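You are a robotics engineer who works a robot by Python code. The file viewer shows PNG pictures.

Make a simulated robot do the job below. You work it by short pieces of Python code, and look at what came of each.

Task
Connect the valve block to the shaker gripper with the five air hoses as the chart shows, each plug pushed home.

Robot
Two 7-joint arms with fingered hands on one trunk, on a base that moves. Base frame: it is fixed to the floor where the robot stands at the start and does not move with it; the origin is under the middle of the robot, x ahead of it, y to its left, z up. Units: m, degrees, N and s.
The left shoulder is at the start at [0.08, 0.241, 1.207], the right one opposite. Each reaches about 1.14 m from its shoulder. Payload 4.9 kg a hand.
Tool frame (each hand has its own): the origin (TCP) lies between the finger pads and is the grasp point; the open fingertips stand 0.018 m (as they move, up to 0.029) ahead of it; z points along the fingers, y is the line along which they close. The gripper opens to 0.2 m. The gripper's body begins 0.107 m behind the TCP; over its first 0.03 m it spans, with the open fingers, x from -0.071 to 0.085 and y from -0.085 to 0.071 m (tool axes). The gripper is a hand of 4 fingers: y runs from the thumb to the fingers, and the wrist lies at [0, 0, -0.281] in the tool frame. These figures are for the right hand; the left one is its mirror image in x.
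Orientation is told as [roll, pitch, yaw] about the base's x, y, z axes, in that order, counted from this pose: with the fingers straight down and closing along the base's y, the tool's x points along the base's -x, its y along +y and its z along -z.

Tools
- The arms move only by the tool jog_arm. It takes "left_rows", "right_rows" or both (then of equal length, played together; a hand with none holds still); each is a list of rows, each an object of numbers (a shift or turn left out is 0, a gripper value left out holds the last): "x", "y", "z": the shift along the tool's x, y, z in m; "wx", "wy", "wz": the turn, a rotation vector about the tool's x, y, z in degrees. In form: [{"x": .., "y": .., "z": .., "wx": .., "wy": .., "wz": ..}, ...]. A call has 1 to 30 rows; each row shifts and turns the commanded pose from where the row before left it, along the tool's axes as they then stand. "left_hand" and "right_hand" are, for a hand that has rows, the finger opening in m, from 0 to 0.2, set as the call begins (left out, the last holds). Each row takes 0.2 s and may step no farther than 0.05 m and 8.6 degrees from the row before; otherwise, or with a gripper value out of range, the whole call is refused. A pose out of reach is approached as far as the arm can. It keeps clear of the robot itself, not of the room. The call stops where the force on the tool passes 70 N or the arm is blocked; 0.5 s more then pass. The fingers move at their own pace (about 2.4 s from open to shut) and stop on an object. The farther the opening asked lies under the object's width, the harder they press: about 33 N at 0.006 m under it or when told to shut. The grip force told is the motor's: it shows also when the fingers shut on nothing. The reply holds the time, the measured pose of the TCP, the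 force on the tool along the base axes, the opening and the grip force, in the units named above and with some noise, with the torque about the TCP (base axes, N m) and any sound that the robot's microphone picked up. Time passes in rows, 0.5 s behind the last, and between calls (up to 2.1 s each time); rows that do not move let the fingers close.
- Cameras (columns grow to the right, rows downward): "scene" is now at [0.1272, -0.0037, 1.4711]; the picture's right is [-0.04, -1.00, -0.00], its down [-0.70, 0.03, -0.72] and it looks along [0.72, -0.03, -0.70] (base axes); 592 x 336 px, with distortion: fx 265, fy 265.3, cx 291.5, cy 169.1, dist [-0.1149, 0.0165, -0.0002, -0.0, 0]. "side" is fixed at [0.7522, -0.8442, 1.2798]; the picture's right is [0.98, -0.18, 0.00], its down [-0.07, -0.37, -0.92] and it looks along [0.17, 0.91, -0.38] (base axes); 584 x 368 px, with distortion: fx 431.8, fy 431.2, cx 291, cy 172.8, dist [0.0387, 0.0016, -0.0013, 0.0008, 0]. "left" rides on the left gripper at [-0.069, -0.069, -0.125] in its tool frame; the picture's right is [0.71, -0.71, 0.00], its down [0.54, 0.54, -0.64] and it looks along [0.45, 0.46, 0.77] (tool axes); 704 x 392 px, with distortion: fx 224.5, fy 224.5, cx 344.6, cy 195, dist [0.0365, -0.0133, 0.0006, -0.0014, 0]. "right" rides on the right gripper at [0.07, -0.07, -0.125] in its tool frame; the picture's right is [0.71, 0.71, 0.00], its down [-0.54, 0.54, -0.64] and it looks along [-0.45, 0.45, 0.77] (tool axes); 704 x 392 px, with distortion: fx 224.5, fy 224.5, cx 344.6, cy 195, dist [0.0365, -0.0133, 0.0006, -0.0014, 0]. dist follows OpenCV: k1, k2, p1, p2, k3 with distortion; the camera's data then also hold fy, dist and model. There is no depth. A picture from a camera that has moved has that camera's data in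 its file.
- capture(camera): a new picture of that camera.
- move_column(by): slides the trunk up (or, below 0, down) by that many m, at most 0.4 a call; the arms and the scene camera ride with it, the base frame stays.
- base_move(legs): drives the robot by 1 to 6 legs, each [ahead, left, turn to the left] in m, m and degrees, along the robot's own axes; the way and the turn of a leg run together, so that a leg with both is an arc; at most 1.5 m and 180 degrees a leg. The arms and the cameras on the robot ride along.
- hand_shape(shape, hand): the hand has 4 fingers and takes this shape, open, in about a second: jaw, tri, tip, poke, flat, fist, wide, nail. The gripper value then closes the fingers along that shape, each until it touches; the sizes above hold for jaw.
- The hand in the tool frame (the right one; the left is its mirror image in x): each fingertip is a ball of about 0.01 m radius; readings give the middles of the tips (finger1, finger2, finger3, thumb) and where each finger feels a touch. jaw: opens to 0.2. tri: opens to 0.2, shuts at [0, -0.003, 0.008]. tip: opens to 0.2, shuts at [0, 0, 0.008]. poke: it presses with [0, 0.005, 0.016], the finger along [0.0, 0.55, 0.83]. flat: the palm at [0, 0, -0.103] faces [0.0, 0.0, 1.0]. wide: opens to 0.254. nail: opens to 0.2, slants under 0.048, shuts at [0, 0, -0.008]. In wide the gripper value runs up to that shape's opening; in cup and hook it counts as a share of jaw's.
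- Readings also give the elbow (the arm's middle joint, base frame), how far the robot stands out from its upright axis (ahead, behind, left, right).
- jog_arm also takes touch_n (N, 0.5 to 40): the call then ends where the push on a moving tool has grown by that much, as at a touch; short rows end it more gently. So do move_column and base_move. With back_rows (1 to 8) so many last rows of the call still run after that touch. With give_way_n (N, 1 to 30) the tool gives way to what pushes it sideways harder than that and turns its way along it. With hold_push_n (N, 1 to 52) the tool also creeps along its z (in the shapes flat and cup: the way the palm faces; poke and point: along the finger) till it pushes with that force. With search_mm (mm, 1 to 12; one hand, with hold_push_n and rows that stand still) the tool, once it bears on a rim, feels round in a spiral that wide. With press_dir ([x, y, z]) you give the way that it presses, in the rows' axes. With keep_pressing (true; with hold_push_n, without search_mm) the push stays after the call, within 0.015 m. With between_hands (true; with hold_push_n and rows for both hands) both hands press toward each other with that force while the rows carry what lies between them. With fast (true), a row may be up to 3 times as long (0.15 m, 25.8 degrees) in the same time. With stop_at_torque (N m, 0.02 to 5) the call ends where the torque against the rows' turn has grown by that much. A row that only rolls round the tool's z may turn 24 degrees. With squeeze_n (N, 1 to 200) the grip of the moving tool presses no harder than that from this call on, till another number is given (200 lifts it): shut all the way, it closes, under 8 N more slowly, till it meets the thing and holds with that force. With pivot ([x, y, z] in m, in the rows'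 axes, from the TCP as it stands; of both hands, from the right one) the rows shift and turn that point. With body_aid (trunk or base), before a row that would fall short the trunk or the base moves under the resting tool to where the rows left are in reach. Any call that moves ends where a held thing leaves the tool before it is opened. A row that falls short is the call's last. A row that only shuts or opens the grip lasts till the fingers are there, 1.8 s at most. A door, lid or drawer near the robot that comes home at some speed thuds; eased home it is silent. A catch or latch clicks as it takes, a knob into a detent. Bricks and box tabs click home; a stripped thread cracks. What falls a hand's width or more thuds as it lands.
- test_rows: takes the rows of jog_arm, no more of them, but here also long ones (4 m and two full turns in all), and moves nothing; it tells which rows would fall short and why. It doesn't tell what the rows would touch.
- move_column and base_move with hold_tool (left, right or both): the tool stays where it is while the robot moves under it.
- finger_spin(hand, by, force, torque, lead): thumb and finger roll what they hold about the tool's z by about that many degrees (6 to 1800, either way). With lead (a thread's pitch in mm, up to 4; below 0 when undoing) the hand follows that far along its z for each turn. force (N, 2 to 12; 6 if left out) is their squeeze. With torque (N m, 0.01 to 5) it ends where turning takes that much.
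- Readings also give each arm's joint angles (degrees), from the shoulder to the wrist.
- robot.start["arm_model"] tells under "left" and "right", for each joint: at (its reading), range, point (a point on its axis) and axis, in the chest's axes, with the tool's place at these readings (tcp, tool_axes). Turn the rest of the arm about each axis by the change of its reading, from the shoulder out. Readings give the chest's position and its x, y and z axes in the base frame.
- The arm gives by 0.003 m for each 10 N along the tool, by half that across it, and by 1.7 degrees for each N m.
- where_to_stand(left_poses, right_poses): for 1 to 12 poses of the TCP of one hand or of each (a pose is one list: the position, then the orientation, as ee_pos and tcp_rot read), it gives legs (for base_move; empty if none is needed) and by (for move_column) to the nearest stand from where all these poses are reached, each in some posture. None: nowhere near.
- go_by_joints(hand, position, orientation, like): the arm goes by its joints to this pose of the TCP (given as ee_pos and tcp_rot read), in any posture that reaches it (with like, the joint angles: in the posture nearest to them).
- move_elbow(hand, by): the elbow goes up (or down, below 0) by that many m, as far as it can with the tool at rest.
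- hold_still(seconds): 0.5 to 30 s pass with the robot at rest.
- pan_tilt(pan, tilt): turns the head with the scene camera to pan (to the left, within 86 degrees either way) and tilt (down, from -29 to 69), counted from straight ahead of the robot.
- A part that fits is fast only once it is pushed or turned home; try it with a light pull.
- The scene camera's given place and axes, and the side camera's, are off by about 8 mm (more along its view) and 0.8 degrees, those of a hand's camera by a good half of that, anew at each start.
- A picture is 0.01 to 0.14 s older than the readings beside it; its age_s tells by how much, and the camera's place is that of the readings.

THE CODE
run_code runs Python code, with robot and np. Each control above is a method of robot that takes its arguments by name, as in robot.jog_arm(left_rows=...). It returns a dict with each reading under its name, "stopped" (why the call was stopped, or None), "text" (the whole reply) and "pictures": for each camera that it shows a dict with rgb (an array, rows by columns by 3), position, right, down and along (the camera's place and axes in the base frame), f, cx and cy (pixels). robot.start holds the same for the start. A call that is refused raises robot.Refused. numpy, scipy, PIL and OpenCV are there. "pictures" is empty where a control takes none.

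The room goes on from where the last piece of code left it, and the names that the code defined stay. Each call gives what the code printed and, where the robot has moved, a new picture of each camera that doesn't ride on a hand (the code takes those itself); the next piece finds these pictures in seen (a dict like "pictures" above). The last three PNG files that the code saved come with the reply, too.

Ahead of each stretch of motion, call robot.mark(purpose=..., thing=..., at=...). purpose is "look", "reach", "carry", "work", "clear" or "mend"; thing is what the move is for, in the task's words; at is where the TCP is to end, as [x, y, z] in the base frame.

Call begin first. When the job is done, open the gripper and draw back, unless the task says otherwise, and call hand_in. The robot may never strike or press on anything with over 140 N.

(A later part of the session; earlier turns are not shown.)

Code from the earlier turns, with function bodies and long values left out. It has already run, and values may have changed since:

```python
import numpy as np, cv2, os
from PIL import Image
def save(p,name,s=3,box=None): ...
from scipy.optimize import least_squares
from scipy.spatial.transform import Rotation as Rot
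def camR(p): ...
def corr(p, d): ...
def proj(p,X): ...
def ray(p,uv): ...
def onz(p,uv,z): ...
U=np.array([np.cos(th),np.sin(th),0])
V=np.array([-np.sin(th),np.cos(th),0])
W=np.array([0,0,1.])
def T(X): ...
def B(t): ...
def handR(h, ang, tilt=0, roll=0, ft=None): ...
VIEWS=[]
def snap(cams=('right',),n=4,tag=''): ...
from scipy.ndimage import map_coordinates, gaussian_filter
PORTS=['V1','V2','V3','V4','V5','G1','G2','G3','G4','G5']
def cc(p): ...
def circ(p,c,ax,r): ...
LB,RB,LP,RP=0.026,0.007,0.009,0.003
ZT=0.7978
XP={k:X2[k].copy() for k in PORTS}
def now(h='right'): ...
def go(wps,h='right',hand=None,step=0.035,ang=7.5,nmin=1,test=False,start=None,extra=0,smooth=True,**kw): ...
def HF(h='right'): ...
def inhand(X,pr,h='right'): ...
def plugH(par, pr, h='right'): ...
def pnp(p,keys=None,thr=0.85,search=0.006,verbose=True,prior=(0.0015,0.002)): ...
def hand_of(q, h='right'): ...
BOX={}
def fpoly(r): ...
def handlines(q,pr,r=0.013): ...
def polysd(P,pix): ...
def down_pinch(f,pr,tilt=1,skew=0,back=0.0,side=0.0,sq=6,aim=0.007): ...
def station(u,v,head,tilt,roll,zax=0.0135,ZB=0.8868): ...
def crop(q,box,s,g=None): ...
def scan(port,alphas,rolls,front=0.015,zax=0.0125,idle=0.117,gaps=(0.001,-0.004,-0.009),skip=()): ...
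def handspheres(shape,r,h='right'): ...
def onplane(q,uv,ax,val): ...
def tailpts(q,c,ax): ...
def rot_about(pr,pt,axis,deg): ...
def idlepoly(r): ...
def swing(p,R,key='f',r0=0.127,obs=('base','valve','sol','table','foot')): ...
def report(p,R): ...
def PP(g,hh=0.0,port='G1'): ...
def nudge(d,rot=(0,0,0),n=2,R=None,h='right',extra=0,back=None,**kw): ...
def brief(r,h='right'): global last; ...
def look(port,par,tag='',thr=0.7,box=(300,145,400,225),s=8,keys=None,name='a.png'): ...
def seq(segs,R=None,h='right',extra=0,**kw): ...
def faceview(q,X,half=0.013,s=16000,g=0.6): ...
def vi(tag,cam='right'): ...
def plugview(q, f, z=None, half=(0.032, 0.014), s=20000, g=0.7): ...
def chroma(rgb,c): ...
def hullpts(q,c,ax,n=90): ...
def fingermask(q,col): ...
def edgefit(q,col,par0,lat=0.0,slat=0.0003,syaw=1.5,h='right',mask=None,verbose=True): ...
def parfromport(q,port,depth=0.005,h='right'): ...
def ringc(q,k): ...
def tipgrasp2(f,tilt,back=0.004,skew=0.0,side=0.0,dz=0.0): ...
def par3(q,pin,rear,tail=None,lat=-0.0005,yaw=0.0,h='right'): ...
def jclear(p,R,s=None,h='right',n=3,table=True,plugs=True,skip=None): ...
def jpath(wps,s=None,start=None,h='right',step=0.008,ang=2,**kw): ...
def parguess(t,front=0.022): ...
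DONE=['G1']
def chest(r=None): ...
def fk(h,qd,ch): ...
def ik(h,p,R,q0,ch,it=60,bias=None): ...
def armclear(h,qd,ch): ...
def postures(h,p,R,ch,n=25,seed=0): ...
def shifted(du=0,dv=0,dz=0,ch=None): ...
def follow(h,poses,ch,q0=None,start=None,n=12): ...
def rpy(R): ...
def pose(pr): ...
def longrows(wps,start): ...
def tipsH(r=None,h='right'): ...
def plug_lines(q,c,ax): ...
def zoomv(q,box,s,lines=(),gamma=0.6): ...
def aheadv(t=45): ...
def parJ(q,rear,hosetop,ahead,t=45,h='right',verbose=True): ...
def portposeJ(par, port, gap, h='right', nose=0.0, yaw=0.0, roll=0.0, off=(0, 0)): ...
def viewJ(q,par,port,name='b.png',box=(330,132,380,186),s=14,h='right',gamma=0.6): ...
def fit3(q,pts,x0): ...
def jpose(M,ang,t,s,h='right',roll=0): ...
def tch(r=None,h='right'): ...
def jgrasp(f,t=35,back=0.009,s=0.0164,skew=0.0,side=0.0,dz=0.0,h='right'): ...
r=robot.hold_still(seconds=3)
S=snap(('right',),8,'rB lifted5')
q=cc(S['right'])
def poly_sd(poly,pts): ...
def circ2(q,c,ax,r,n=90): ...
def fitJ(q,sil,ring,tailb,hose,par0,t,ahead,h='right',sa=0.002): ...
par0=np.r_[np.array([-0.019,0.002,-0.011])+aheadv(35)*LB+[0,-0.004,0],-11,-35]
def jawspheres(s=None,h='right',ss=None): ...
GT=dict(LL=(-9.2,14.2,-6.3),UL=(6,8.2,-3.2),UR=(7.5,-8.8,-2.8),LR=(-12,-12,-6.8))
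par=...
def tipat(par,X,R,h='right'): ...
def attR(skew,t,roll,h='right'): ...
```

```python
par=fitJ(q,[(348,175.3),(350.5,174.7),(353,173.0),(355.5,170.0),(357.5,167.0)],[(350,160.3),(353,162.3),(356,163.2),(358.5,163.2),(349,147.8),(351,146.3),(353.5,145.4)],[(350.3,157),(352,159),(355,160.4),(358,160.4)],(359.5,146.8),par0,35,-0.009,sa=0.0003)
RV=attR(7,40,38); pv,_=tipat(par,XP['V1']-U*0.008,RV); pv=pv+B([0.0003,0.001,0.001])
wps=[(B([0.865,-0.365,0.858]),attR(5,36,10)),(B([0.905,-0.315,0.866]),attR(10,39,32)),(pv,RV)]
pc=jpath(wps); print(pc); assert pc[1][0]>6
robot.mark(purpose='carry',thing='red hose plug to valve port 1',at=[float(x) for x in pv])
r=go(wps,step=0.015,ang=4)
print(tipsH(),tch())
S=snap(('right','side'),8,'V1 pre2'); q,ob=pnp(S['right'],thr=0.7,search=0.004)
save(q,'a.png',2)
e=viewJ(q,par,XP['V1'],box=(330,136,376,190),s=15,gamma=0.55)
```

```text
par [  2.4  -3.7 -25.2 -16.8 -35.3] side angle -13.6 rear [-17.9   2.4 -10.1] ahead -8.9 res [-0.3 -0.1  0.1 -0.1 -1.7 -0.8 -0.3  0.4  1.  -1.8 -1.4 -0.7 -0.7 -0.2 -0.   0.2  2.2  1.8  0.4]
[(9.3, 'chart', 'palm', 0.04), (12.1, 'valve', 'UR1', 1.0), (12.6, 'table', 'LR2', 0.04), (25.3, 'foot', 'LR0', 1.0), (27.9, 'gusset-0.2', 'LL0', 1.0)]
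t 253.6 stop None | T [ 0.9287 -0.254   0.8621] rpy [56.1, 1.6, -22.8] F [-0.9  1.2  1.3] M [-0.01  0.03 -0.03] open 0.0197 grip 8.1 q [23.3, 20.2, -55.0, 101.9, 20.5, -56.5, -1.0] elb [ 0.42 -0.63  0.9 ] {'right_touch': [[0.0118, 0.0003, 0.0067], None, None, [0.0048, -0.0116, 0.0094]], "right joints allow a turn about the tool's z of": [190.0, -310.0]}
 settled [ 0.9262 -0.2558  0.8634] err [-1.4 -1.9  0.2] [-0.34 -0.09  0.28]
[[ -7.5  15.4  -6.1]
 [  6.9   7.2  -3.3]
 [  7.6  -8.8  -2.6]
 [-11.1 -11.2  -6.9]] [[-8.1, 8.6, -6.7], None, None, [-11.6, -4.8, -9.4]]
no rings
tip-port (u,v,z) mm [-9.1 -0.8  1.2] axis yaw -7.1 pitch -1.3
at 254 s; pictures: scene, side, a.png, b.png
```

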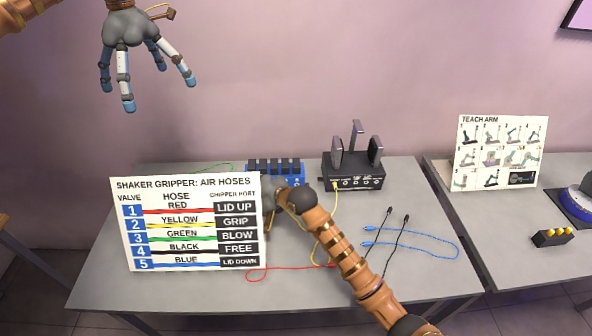

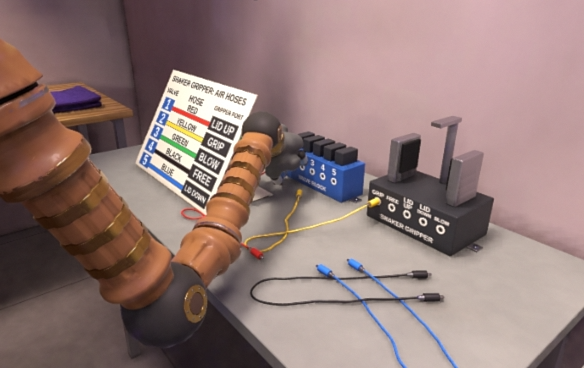

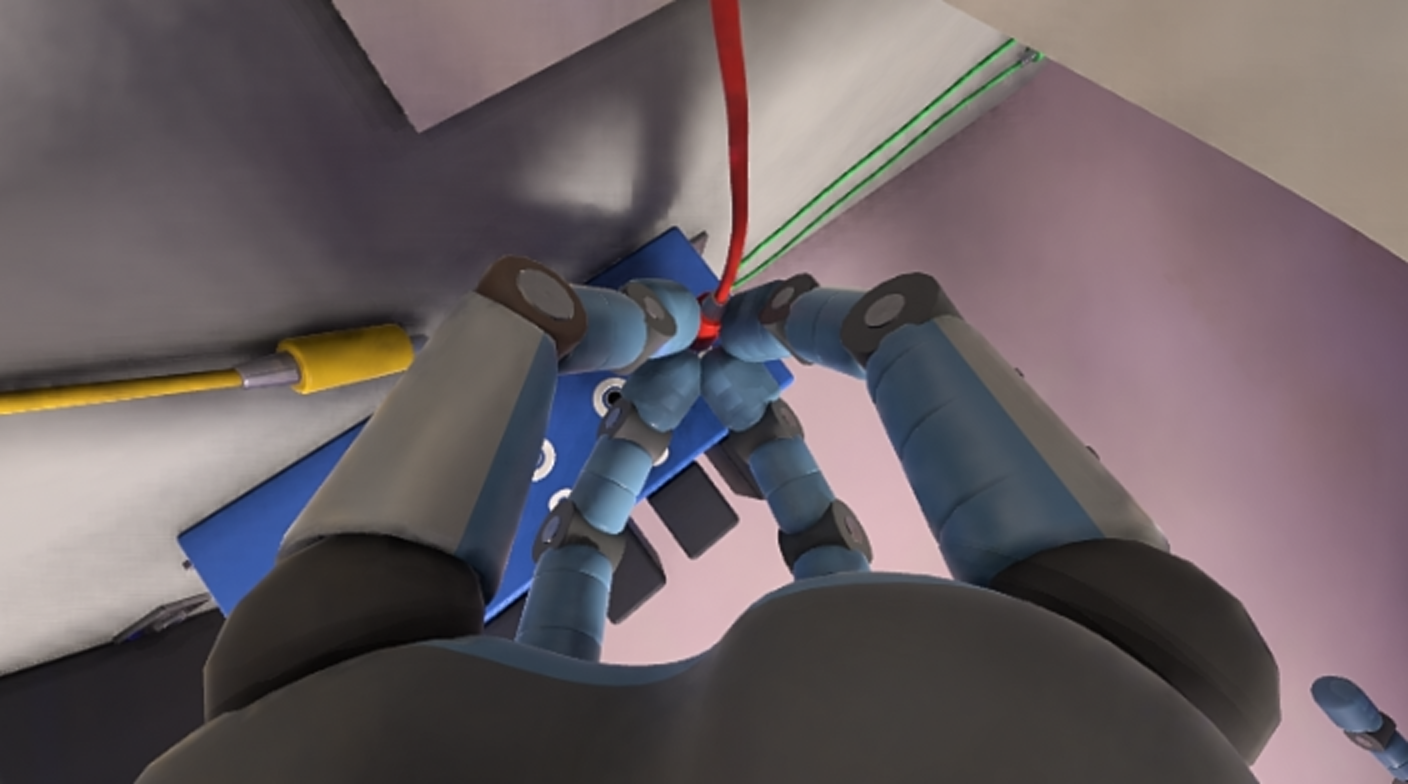

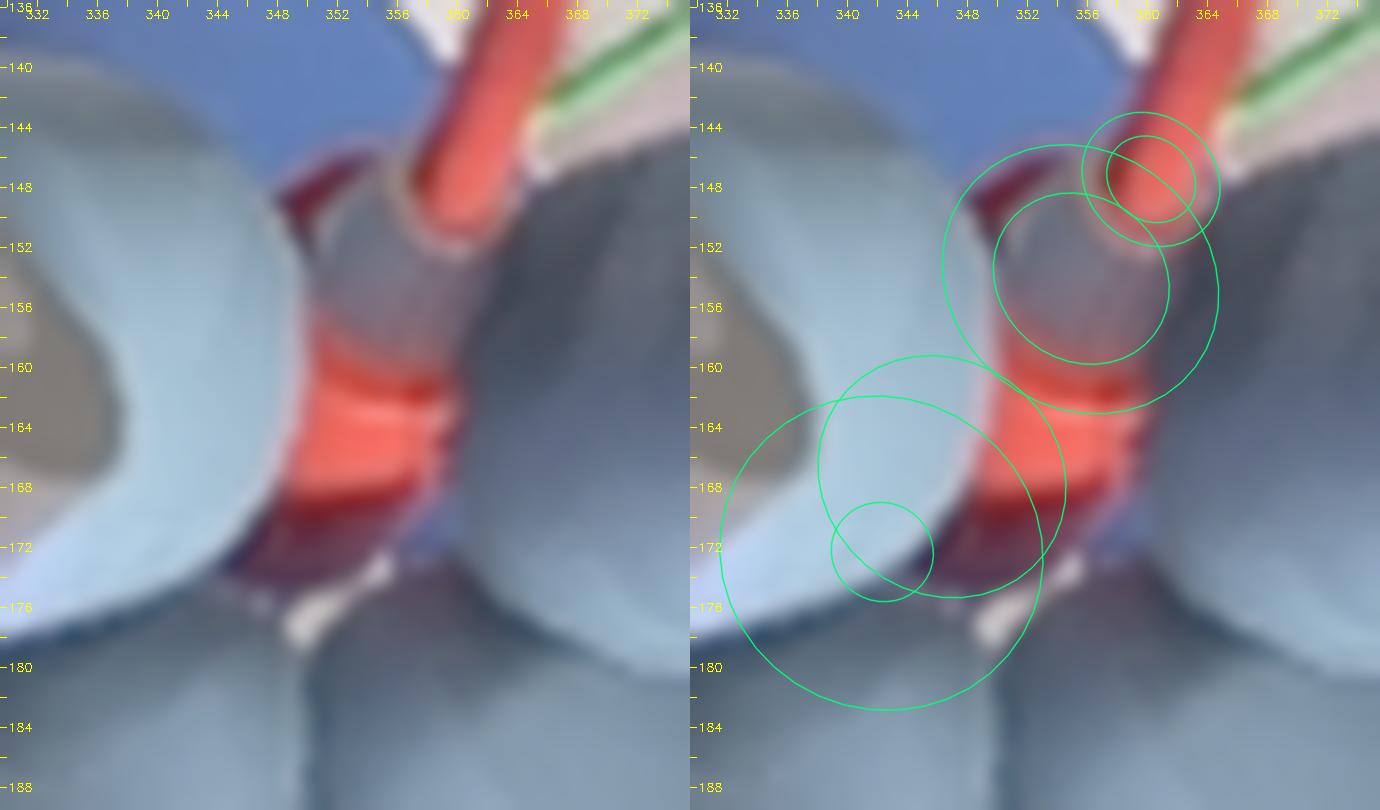

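```python
L_=[circ(q,XP[k],U,r_) for k in ('V1','V2','V3','V4') for r_ in (0.0095,0.003)]
b=BOX['valve']; L_.append(proj(q,np.array([B([b[0],v_,z_]) for v_,z_ in ((b[2],b[4]),(b[3],b[4]),(b[3],b[5]),(b[2],b[5]),(b[2],b[4]))])))
Image.fromarray(zoomv(q,(250,105,410,260),8,L_,0.8)).save('a.png')
```

```text
at 254 s; pictures: a.png
```

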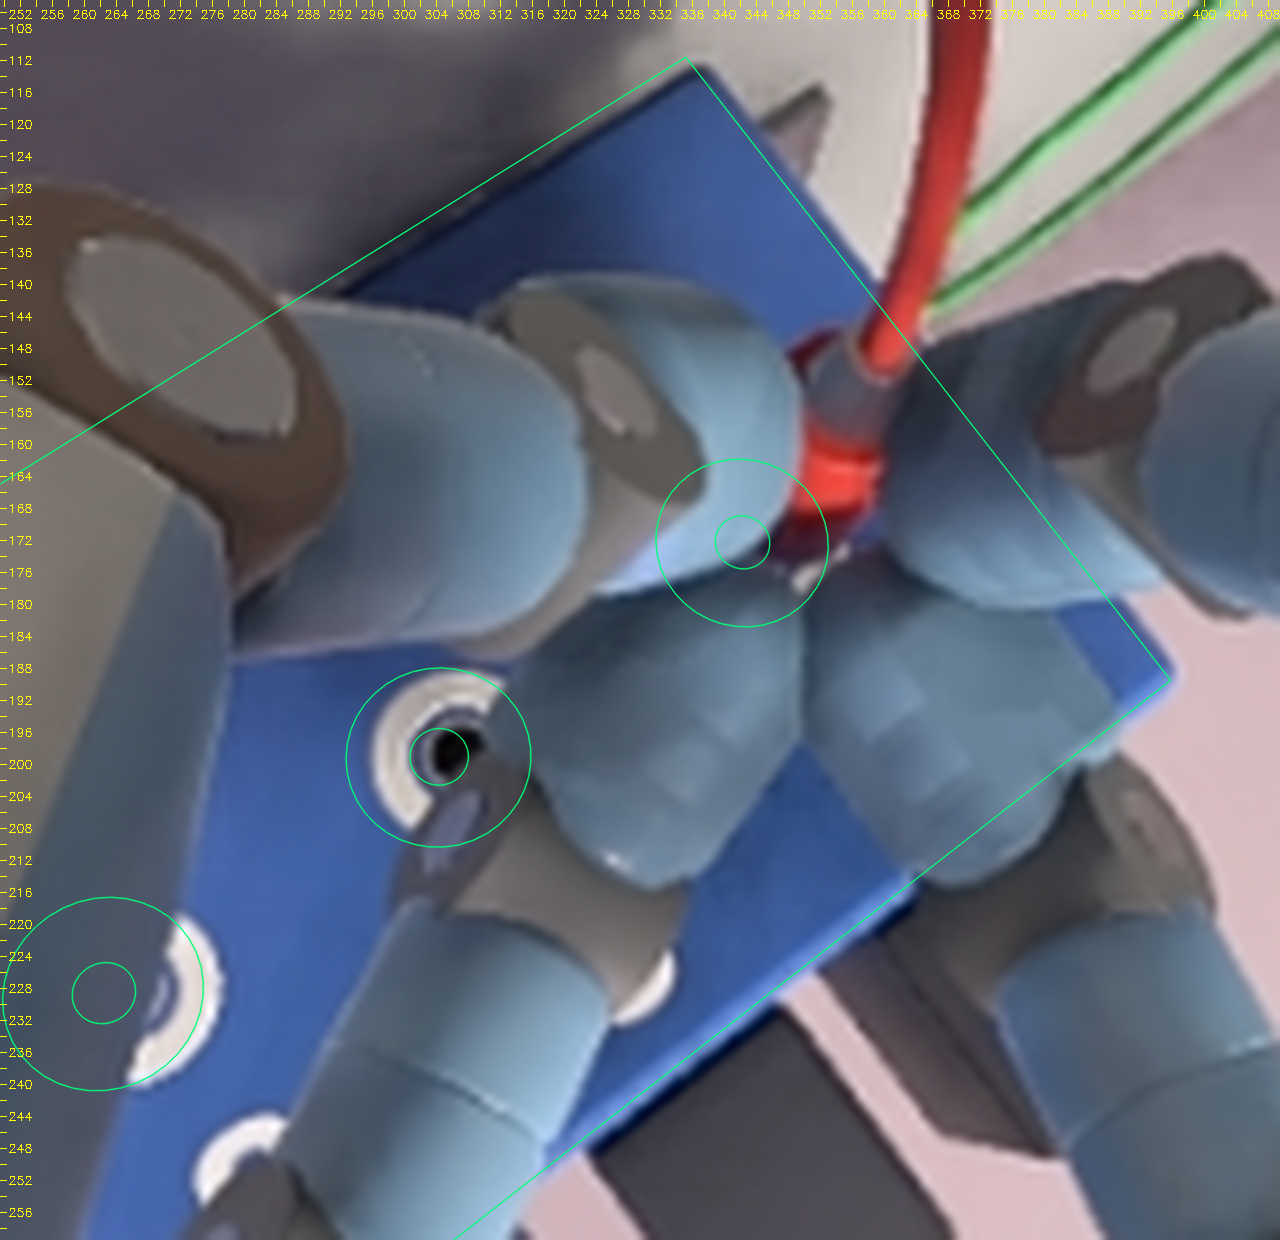

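```python
def ringedges(q,k,g,na=48):
    X=XP[k]; rs=np.arange(0.0,0.0145,0.00025); out=[]
    for a in np.arange(na)*2*np.pi/na:
        d=np.cos(a)*V+np.sin(a)*W; uv=proj(q,X+rs[:,None]*d)
        if uv.min()<2 or uv[:,0].max()>701 or uv[:,1].max()>389: continue
        pf=map_coordinates(g,[uv[:,1],uv[:,0]],order=1); 
        seg=(rs>0.004)&(rs<0.011); i=np.where(seg)[0][gaussian_filter(pf,3)[seg].argmax()]; hi=np.median(pf[max(i-3,0):i+4])
        if hi<RINGMIN: continue
        lo=np.median(pf[min(i+14,len(pf)-4):min(i+20,len(pf))]); li=pf[max(i-22,0):max(i-10,1)].min()
        if lo>0.55*hi or li>0.55*hi: continue
        to=(hi+lo)/2; j=i
        while j<len(pf)-1 and pf[j+1]>to: j+=1
        if j>=len(pf)-1: continue
        ro=rs[j]+0.00025*(pf[j]-to)/(pf[j]-pf[j+1]); j=i
        while j>0 and pf[j-1]>to: j-=1
        if j==0: continue
        ri=rs[j]-0.00025*(pf[j]-to)/(pf[j]-pf[j-1])
        if 0.0030<ro-ri<0.0050: out.append((k,proj(q,X+d*ro)[0],proj(q,X+d*ri)[0],ro,ri))
    return out
RINGMIN=120; RO,RI=0.0091,0.0051
def pnpa(p,keys=None,verbose=True,prior=(0.0015,0.0015),its=3):
    q0=cc(p); q=q0; g=p['rgb'].astype(float).min(2); x=np.zeros(6)
    ks=[]
    for k in (keys or PORTS):
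        Y=(XP[k]-q0['position'])@camR(q0); uv=proj(q0,XP[k])[0]
        if k not in DONE and Y[2]>0.03 and np.hypot(Y[0],Y[1])/Y[2]<1.6 and 5<uv[0]<699 and 5<uv[1]<387: ks.append(k)
    for it in range(its):
        E=[e for k in ks for e in ringedges(q,k,g)]
        cnt={k:sum(e[0]==k for e in E) for k in ks}; E=[e for e in E if cnt[e[0]]>=5]
        if not E: print('no arcs'); return q0,[]
        C=np.array([XP[e[0]] for e in E]); Po=np.array([e[1] for e in E]); Pi=np.array([e[2] for e in E])
        def rad(qq,P):
            d=np.array([ray(qq,u_) for u_ in P]).reshape(-1,3); s=((C-qq['position'])@U)/(d@U)
            return np.linalg.norm(qq['position']+d*s[:,None]-C,axis=1)
        def f(d):
            qq=corr(q0,d); return np.r_[((rad(qq,Po)+rad(qq,Pi))/2-(RO+RI)/2)/0.0003,d[:3]/prior[0],d[3:]/prior[1]]
        s=least_squares(f,x,x_scale=0.001,loss='soft_l1'); x=s.x; q=corr(q0,x)
    if verbose: print('arcs',{k:v for k,v in cnt.items() if v>=5},'shift',np.round(T(q['position']-q0['position'])*1000,1),np.round(np.degrees(x[3:]),2),'rms mm %.2f'%(np.std(s.fun[:-6])*0.3),'radii %.2f %.2f'%(np.median(rad(q,Po))*1000,np.median(rad(q,Pi))*1000))
    return q,E
for tag in ('jaw open','red open'):
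    pnp(VIEWS[vi(tag)],thr=0.7); pnpa(VIEWS[vi(tag)])
q,E=pnpa(S['right'])
L_=[circ(q,XP[k],U,r_) for k in ('V1','V2','V3','V4') for r_ in (RO,RI)]
Image.fromarray(np.hstack([zoomv(q,(250,150,370,250),7,L_,0.8),zoomv(q,(340,140,368,182),700//42+0,gamma=0.45)[:700] if False else cv2.resize(zoomv(q,(338,139,370,181),18,gamma=0.45),(533,700))])).save('a.png')
Image.fromarray(zoomv(q,(338,139,372,183),22,gamma=0.45)).save('b.png')
```

```text
pnp [('V1', np.float64(0.88)), ('V2', np.float64(0.89)), ('V3', np.float64(0.89)), ('V4', np.float64(0.88)), ('V5', np.float64(0.87))] shift [-0.3 -1.6 -0.2] [ 0.04 -0.02 -0.05] res [-0.03 -0.06  0.06 -0.04 -0.01  0.07  0.04  0.02 -0.06 -0.01]
arcs {'V1': 42, 'V2': 47, 'V3': 47, 'V4': 48, 'V5': 48} shift [-0.6 -1.5  0.4] [ 0.15 -0.06 -0.03] rms mm 0.12 radii 9.18 4.76
pnp [('V3', np.float64(0.88)), ('V5', np.float64(0.87)), ('G2', np.float64(0.83)), ('G3', np.float64(0.84))] shift [-1.  -1.2 -0.7] [ 0.03 -0.   -0.01] res [ 0.04 -0.07 -0.02  0.04 -0.08  0.1   0.06 -0.09]
arcs {'V3': 48, 'V5': 48, 'G2': 41, 'G3': 48} shift [-1.2 -1.5 -0.8] [ 0.02  0.06 -0.  ] rms mm 0.13 radii 9.14 4.99
arcs {'V2': 24, 'V3': 17} shift [ 0.4 -1.7 -1.3] [ 0.   -0.01 -0.01] rms mm 0.08 radii 9.12 5.04
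at 254 s; pictures: a.png, b.png
```

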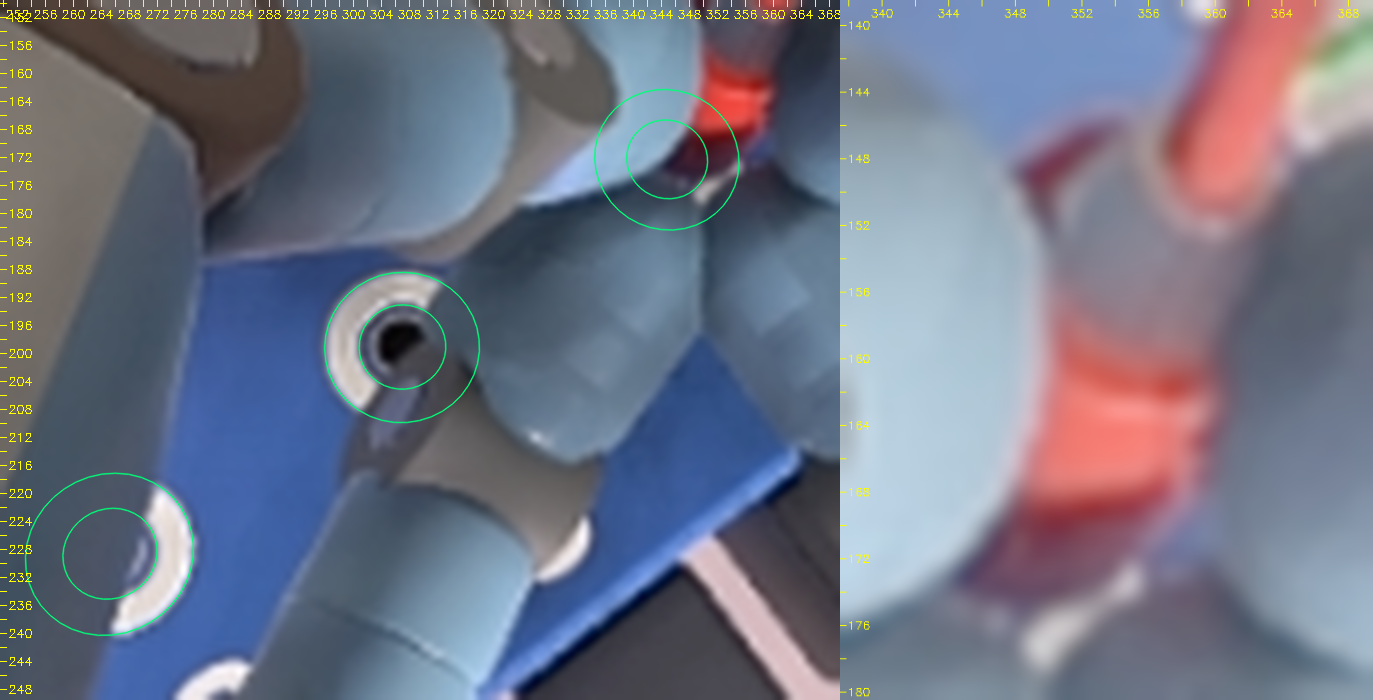

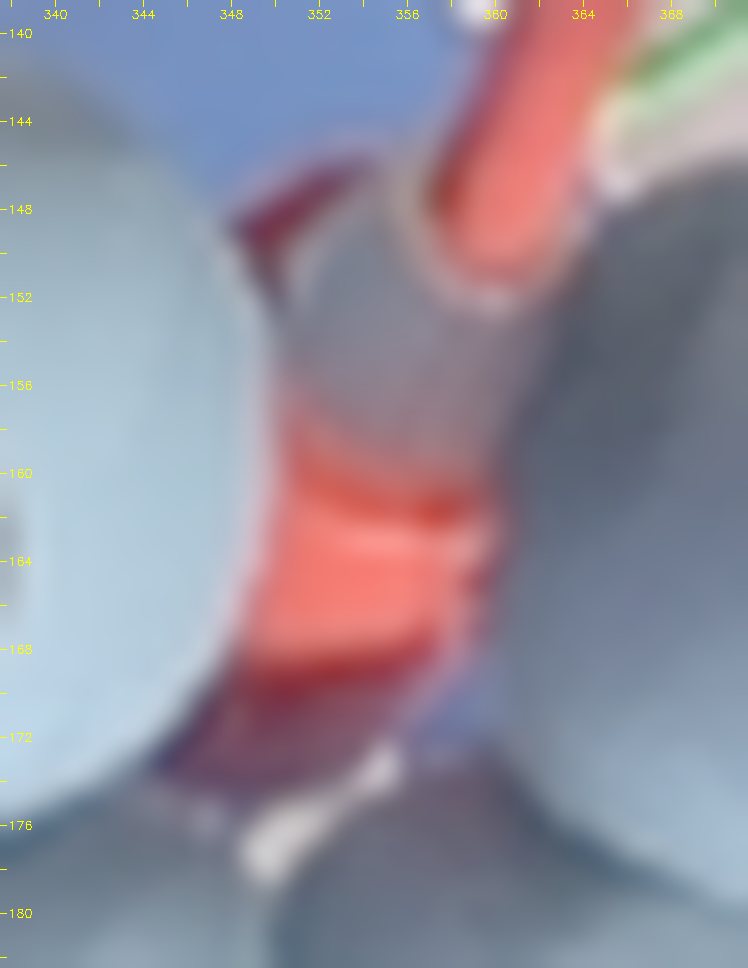

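```python
par=fitJ(q,[(348.5,175.0),(351,174.6),(354,172.7),(356,170.3),(358.5,167.2)],[(351,159.8),(353.5,161.8),(356.5,162.8),(358.5,162.7),(349,148.0),(351,146.7),(354,145.7)],[(351.5,157.3),(353.5,159.3),(357,160.5)],(360.3,148.0),par,35,-0.0085,sa=0.0003)
e=viewJ(q,par,XP['V1'],box=(330,136,376,190),s=15,gamma=0.55)
d=np.array([-3.5,0,0])-e; print(d)
r=seq([(tuple(d),3)],extra=1)
print(tipsH(),tch())
def lookJ(port,par,tag='',n=8,box=(332,138,374,186),s=16,h='right',gamma=0.5,name='b.png'):
    S=snap((h,),n,tag); q,E=pnpa(S[h]); e=viewJ(q,par,XP[port],box=box,s=s,gamma=gamma,h=h,name=name); return q,e
q,e=lookJ('V1',par,'V1 3mm')
```

```text
par [  2.5  -2.6 -26.1 -16.  -36.1] side angle -12.9 rear [-17.7   3.1 -10.7] ahead -8.3 res [ 0.3  0.2 -0.2 -0.4 -0.7 -1.9 -0.9 -0.4 -0.8  0.1 -1.2 -1.8 -0.5 -0.1  0.3  2.2 -1.4  0.6]
tip-port (u,v,z) mm [-8.2 -1.1  0.1] axis yaw -6.0 pitch -1.4
[ 4.7093  1.1166 -0.1361]
t 254.5 T [ 0.9327 -0.2539  0.862 ] [56.1, 1.6, -22.8] F [-0.2  0.7 -0.4] M [0.   0.01 0.03] open 0.0197 grip 7.7 stop None heard None
   touch [[11.9, -0.6, 6.9], None, None, [4.8, -11.0, 8.9]] tips [[16.2, 5.6, 6.1], [0.2, 10.0, 3.3], [-11.6, -0.9, 2.6], [-0.1, -15.8, 6.9]]
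[[ -7.5  15.4  -6.1]
 [  6.9   7.2  -3.3]
 [  7.6  -8.8  -2.6]
 [-11.1 -11.2  -6.9]] [[-8.8, 8.0, -6.9], None, None, [-11.2, -4.4, -8.9]]
arcs {'V3': 10} shift [ 0.  -2.1 -1.3] [-0.   -0.01  0.  ] rms mm 0.19 radii 9.10 5.01
tip-port (u,v,z) mm [-3.1  0.3  0.5] axis yaw -5.9 pitch -1.3
at 254 s; pictures: scene, side, b.png
```

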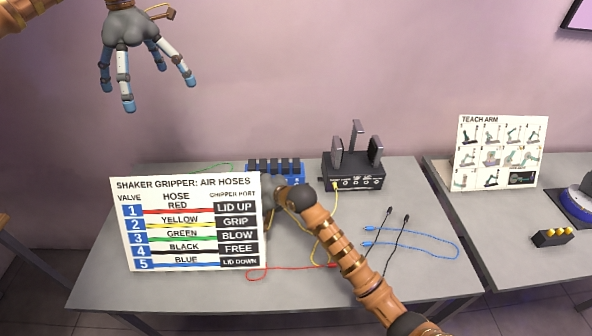

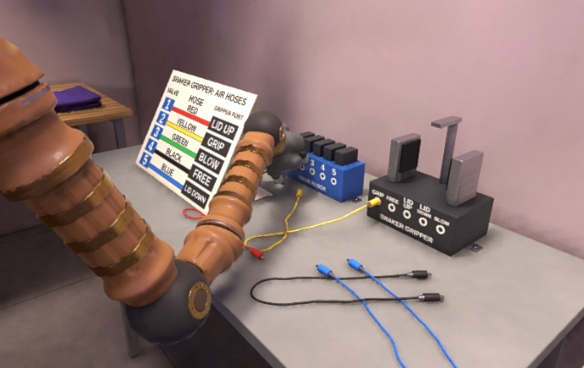

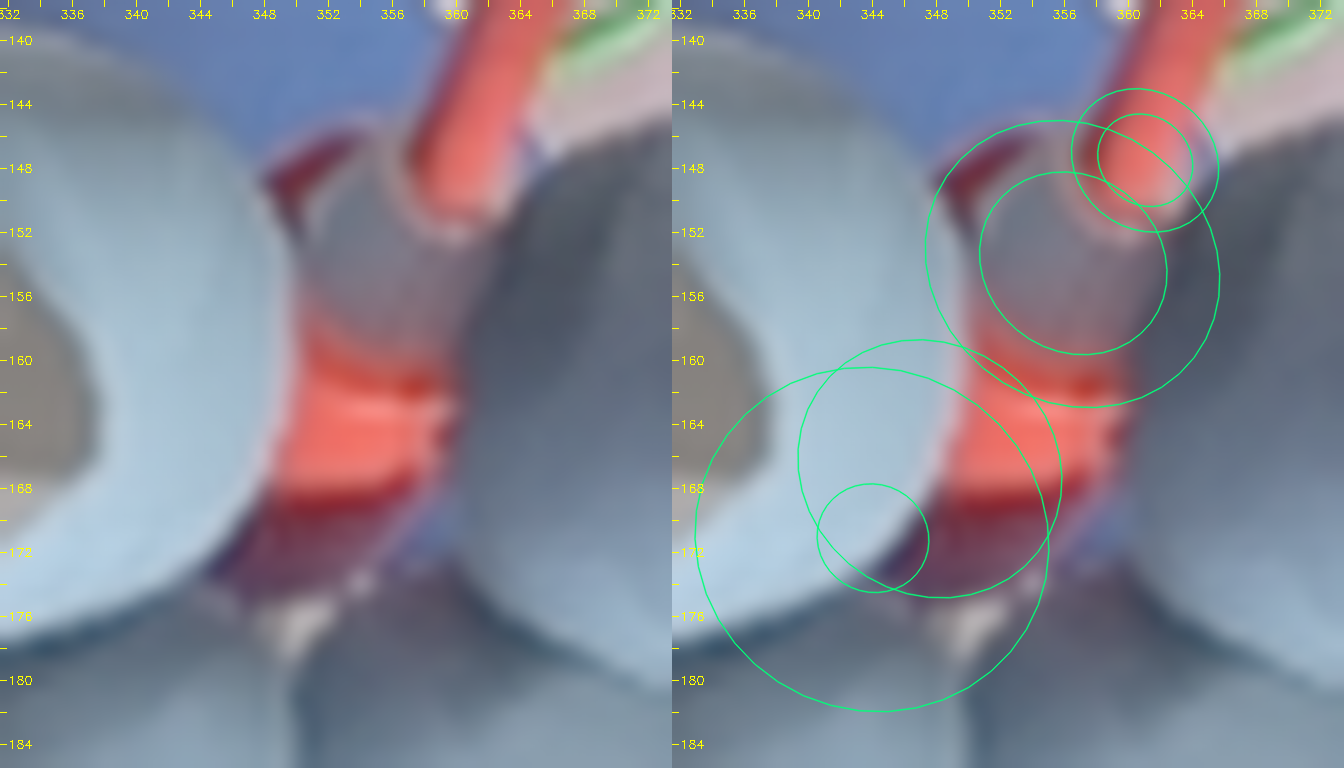

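```python
robot.mark(purpose='work',thing='red hose plug into valve port 1',at=[float(x) for x in now()[0]+U*0.012])
r=seq([((2,-0.2,-0.3),2),((7,0,0),9)],touch_n=2.5)
print(tipsH(),tch())
RINGMIN=90
q,e=lookJ('V1',par,'V1 touch')
```

```text
t 256.4 T [ 0.9368 -0.2521  0.8619] [56.1, 1.5, -22.7] F [-0.1 -0.3  0.3] M [ 0.03 -0.01  0.03] open 0.0192 grip 11.8 stop stopped in row 7 (right hand): the force on the tool changed by as much as was asked; the commanded pose now lies on the row's line, as far along as the tool got heard None
   touch [None, None, None, [1.9, -12.5, 13.4]] tips [[13.4, 2.7, 4.8], [0.0, 7.8, 3.6], [-11.3, -1.4, 2.9], [-0.2, -14.5, 5.3]]
[[ -7.6  11.4  -4.8]
 [  5.5   5.5  -3.6]
 [  7.   -9.   -2.9]
 [-10.1 -10.4  -5.3]] [None, None, None, [-10.2, -7.5, -13.4]]
no arcs
tip-port (u,v,z) mm [0.5 2.5 1.6] axis yaw -6.0 pitch -1.2
at 256 s; pictures: scene, side, b.png
```

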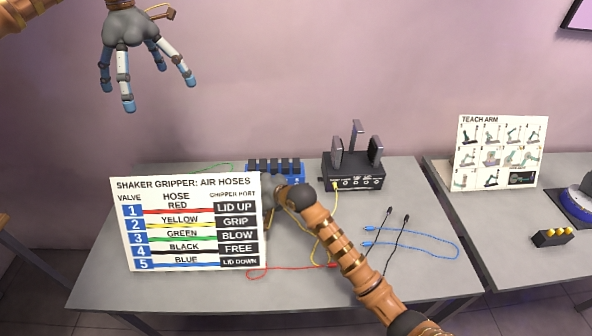

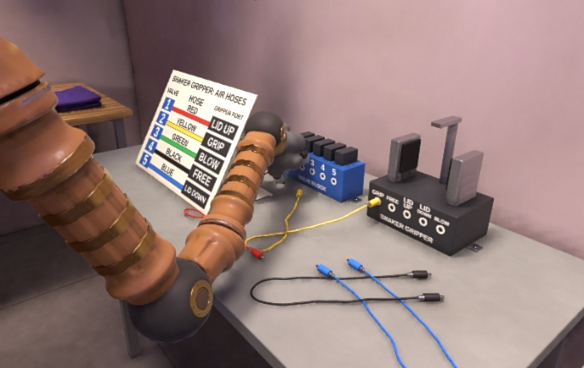

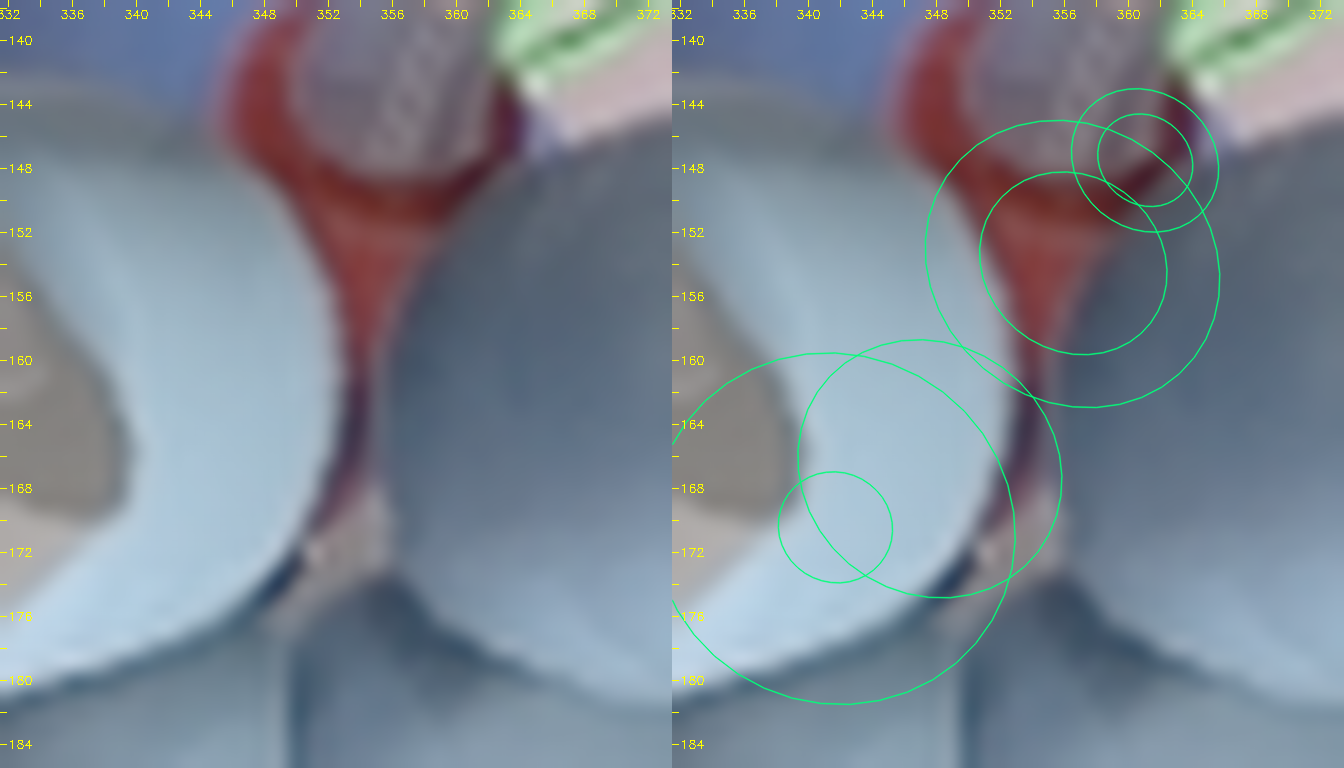

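```python
S=snap(('right','scene'),12,'V1 hang'); 
import itertools
RINGMIN=70
q,E=pnpa(S['right'])
if not E:
    q=corr(cc(S['right']),np.zeros(6)); q['position']=q['position']+B([0.0002,-0.0019,-0.0013])
L_=[circ(q,XP[k],U,r_) for k in ('V1','V2','V3') for r_ in (RO,RI)]
Image.fromarray(np.hstack([zoomv(q,(326,112,382,186),13,gamma=0.5),zoomv(q,(260,100,390,248),13//2+0,L_,gamma=0.6)[:962] if False else cv2.resize(zoomv(q,(260,100,390,248),7,L_,gamma=0.6),(845,962))])).save('a.png')
r=robot.capture(camera='right'); print(r['text'][-900:])
```

```text
arcs {'V2': 15} shift [ 0.1 -2.  -1.4] [-0.   -0.01  0.  ] rms mm 0.03 radii 9.09 5.11
taken
at 256 s; pictures: a.png
```

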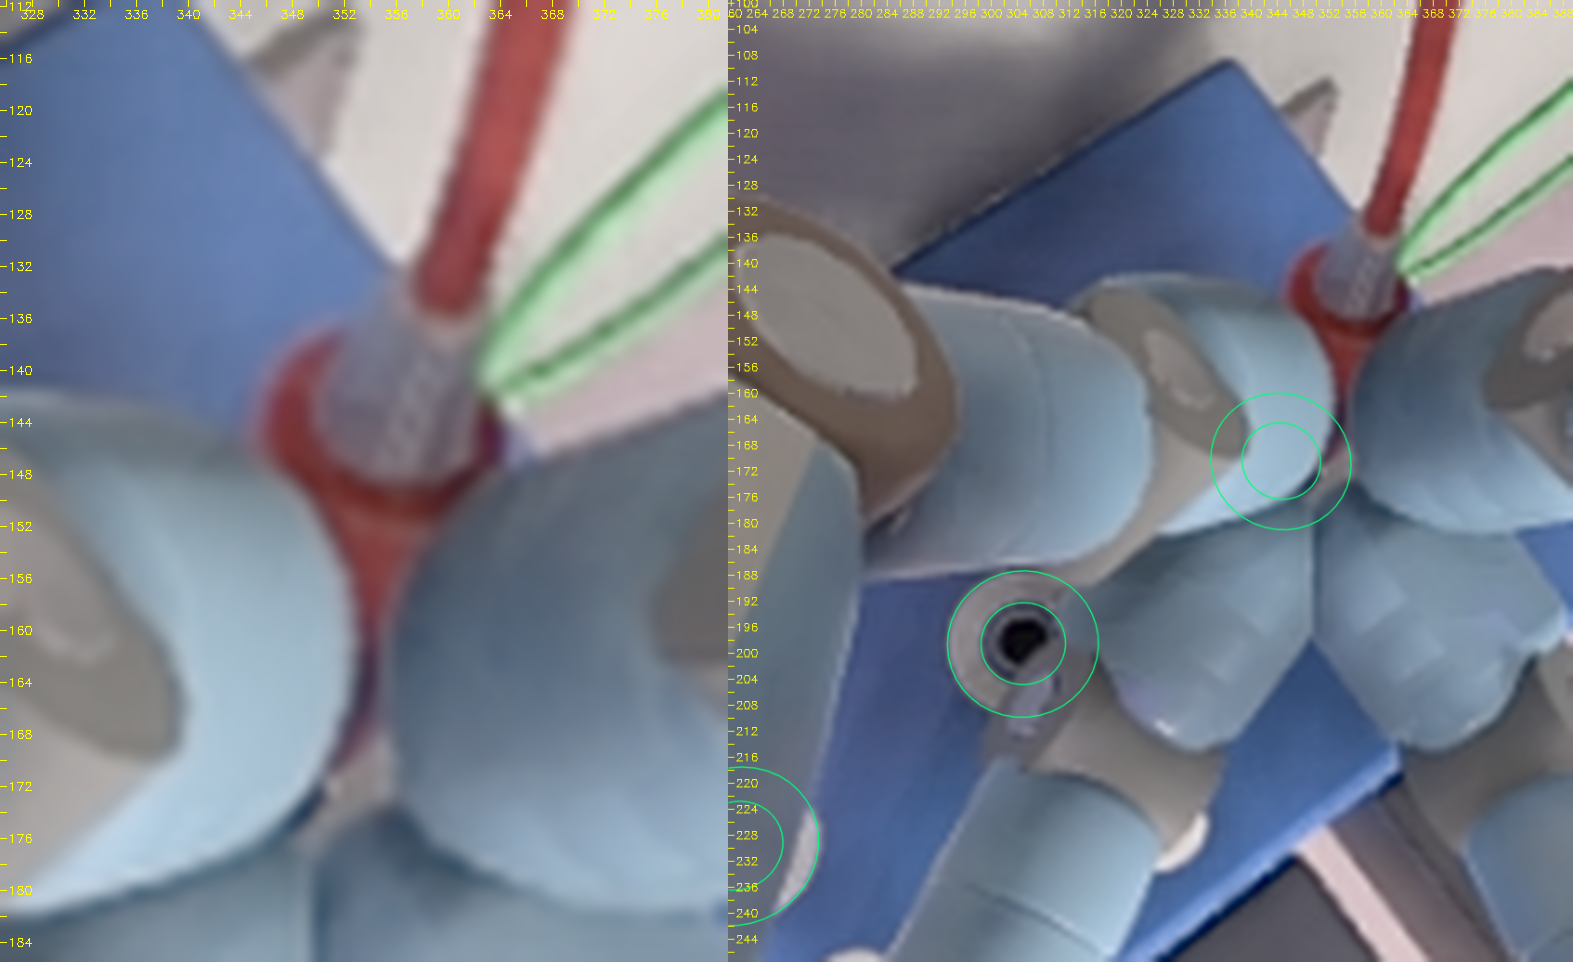

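```python
robot.mark(purpose='mend',thing='red hose plug hanging in valve port 1',at=[float(x) for x in now()[0]-U*0.010])
upR=np.array([0,-np.sin(np.radians(38)),np.cos(np.radians(38))]); lfR=np.array([0,np.cos(np.radians(38)),np.sin(np.radians(38))])
r=seq([(tuple(upR*1.5-lfR*1.0+[-1,0,0]),1),(tuple(upR*1.5+[-8,0,0]),3)],extra=1)
print(tipsH(),tch())
S=snap(('right',),8,'V1 back'); q,E=pnpa(S['right'])
L_=[circ(q,XP[k],U,r_) for k in ('V1','V2','V3') for r_ in (RO,RI)]
Image.fromarray(np.hstack([zoomv(q,(326,108,382,182),13,gamma=0.5),cv2.resize(zoomv(q,(260,60,390,208),7,L_,gamma=0.6),(845,962))])).save('a.png')
```

```text
t 257.5 T [ 0.9325 -0.2556  0.8632] [56.0, 1.6, -22.7] F [0.3 0.4 0. ] M [ 0.02  0.01 -0.01] open 0.0165 grip 0.0 stop stopped in row 4 (right hand): the held thing left the tool; the commanded pose is now the measured one heard None
   touch [] tips [[17.5, -0.1, 8.0], [-0.3, 17.6, 8.0], [-17.3, 1.2, 8.1], [-0.3, -17.4, 7.6]]
[[-12.4  12.3  -8. ]
 [ 12.7  12.2  -8. ]
 [ 13.1 -11.4  -8.1]
 [-12.1 -12.5  -7.6]] []
arcs {'V1': 13, 'V2': 12, 'V3': 15} shift [ 0.2 -2.5 -2.4] [-0.   -0.01  0.02] rms mm 0.11 radii 9.17 5.07
at 257 s; pictures: scene, side, a.png
```

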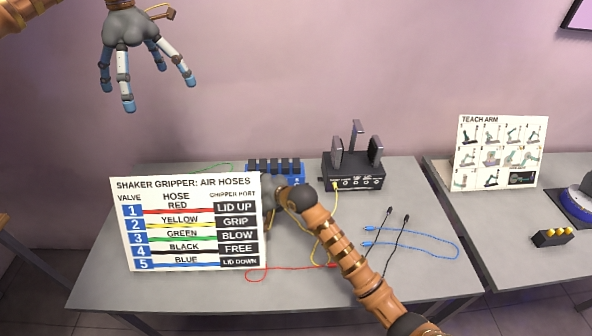

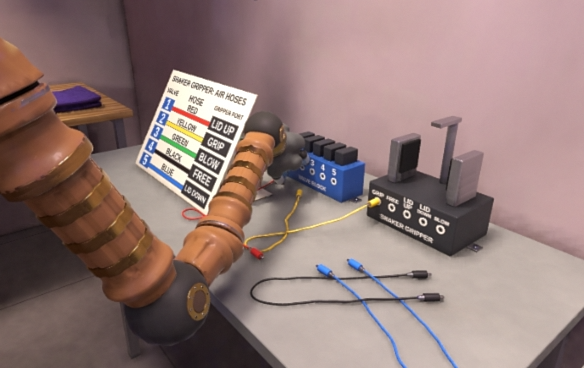

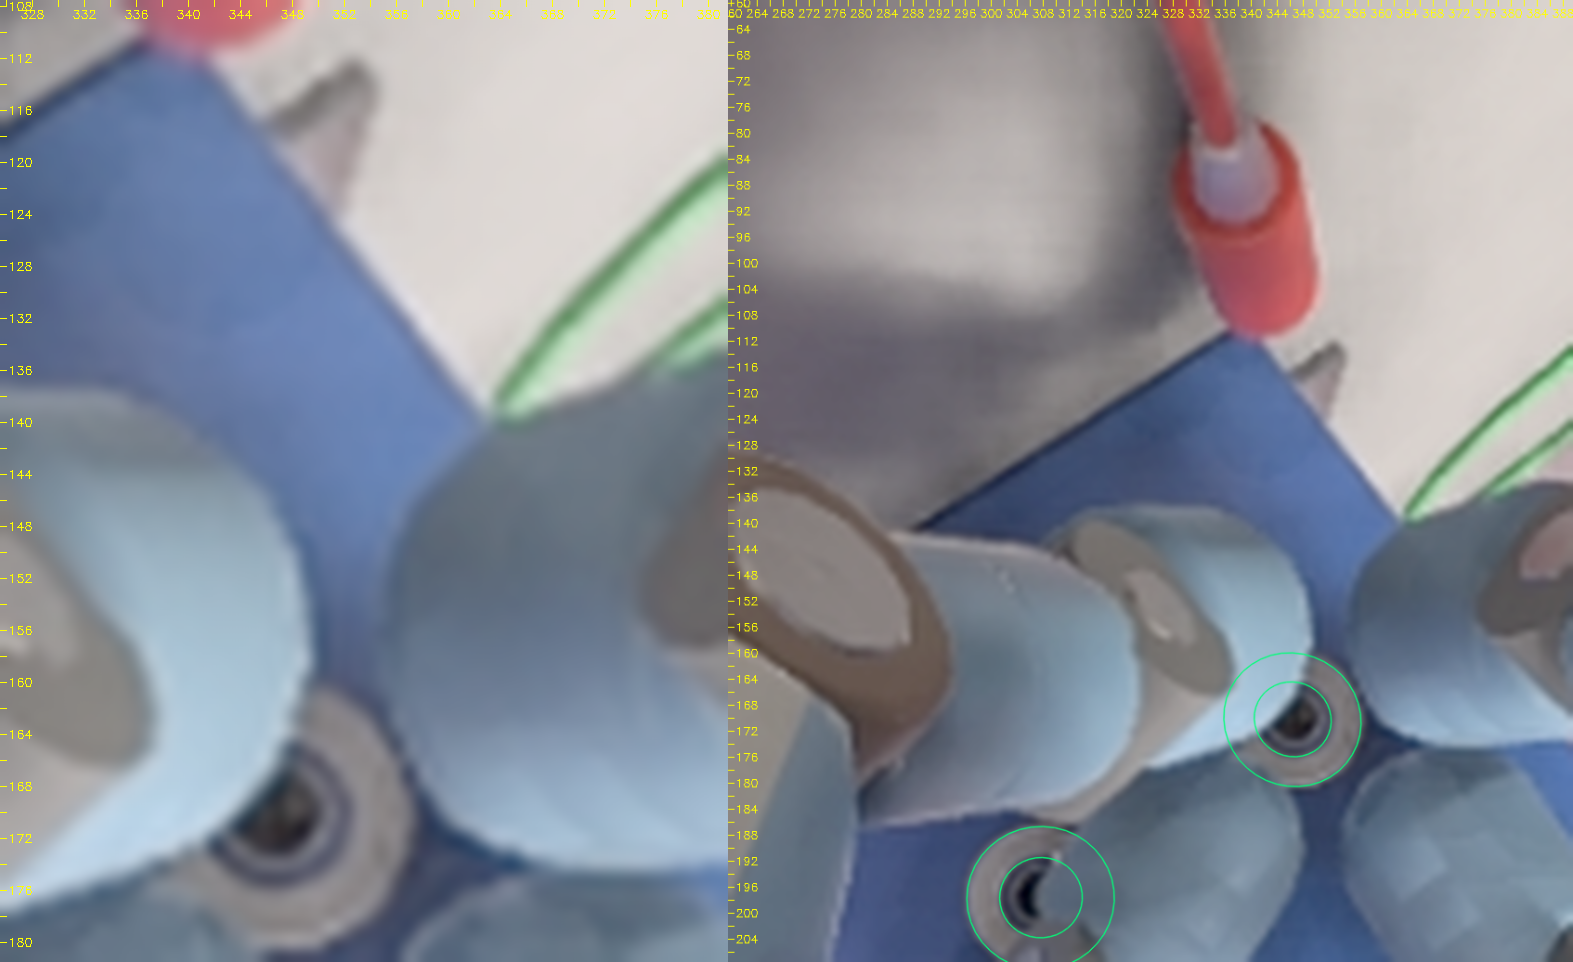

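```python
qh,_=pnpa(VIEWS[vi('V1 hang')])
def geo(x):
    ax=U*np.cos(np.radians(x[1]))*np.cos(np.radians(x[2]))+V*np.sin(np.radians(x[1]))*np.cos(np.radians(x[2]))+W*np.sin(np.radians(x[2]))
    tipc=XP['V1']+U*(x[0]/1000-0.0028)+V*x[3]/1000+W*x[4]/1000   # centre of the pin's round end
    return tipc-ax*(LP-0.0028+LB/2),ax
ring=[(345.6,144),(347,139.3),(350,136.3),(350,149.3),(354,151.3),(358,151),(364.3,145)]
def f(x):
    c,ax=geo(x); rear=c-ax*LB/2
    e=list(poly_sd(circ2(qh,rear,ax,0.0066)*50,np.array(ring)*50)/50/0.4)
    e+=list((proj(qh,rear-ax*0.0105)[0]-np.array([360.1,132.3]))/0.4)
    hull=cv2.convexHull(np.vstack([circ2(qh,rear,ax,0.007),circ2(qh,c+ax*(LB/2-0.0005),ax,0.007)]).astype(np.float32)*50)[:,0]
    e+=list(poly_sd(hull,np.array([(352,170.0),(354.5,166.8)])*50)/50/0.4)
    return np.r_[e,x[3]/0.5,x[4]/0.5]
s=least_squares(f,[2,-15,14,0,0],jac=lambda x:np.array([(f(x+d)-f(x-d))/0.1 for d in np.eye(5)*0.05]).T)
print(np.round(s.x,1),np.round(s.fun,1),np.round(np.sqrt(np.diag(np.linalg.inv(s.jac.T@s.jac))),1))
c,ax=geo(s.x)
Image.fromarray(zoomv(qh,(326,112,382,186),13,plug_lines(qh,c,ax)+[circ(qh,XP['V1'],U,RO)],gamma=0.5)).save('a.png')
tags=['G1 near','G1 in4','G1 in7 hi','G1 push12','G1 search','G1 push more','G1 opened','G1 behind']
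ims=[]
for t_ in tags:
    v_=VIEWS[vi(t_)]; im=zoomv(v_,(305,150,385,225),5,gamma=0.55); cv2.putText(im,t_,(120,360),0,0.7,(255,255,0),2); ims.append(im)
Image.fromarray(np.vstack([np.hstack(ims[:4]),np.hstack(ims[4:])])).save('b.png')
```

```text
arcs {'V2': 15} shift [ 0.1 -2.  -1.4] [-0.   -0.01  0.  ] rms mm 0.03 radii 9.09 5.11
[ -2.6 -14.2   8.3  -0.5  -0.6] [ 1.5 -1.3 -0.4  0.7  1.1 -0.5 -0.3 -1.2  1.8 -0.6 -0.9 -1.  -1.3] [1.6 1.2 0.7 0.4 0.3]
at 257 s; pictures: a.png, b.png
```

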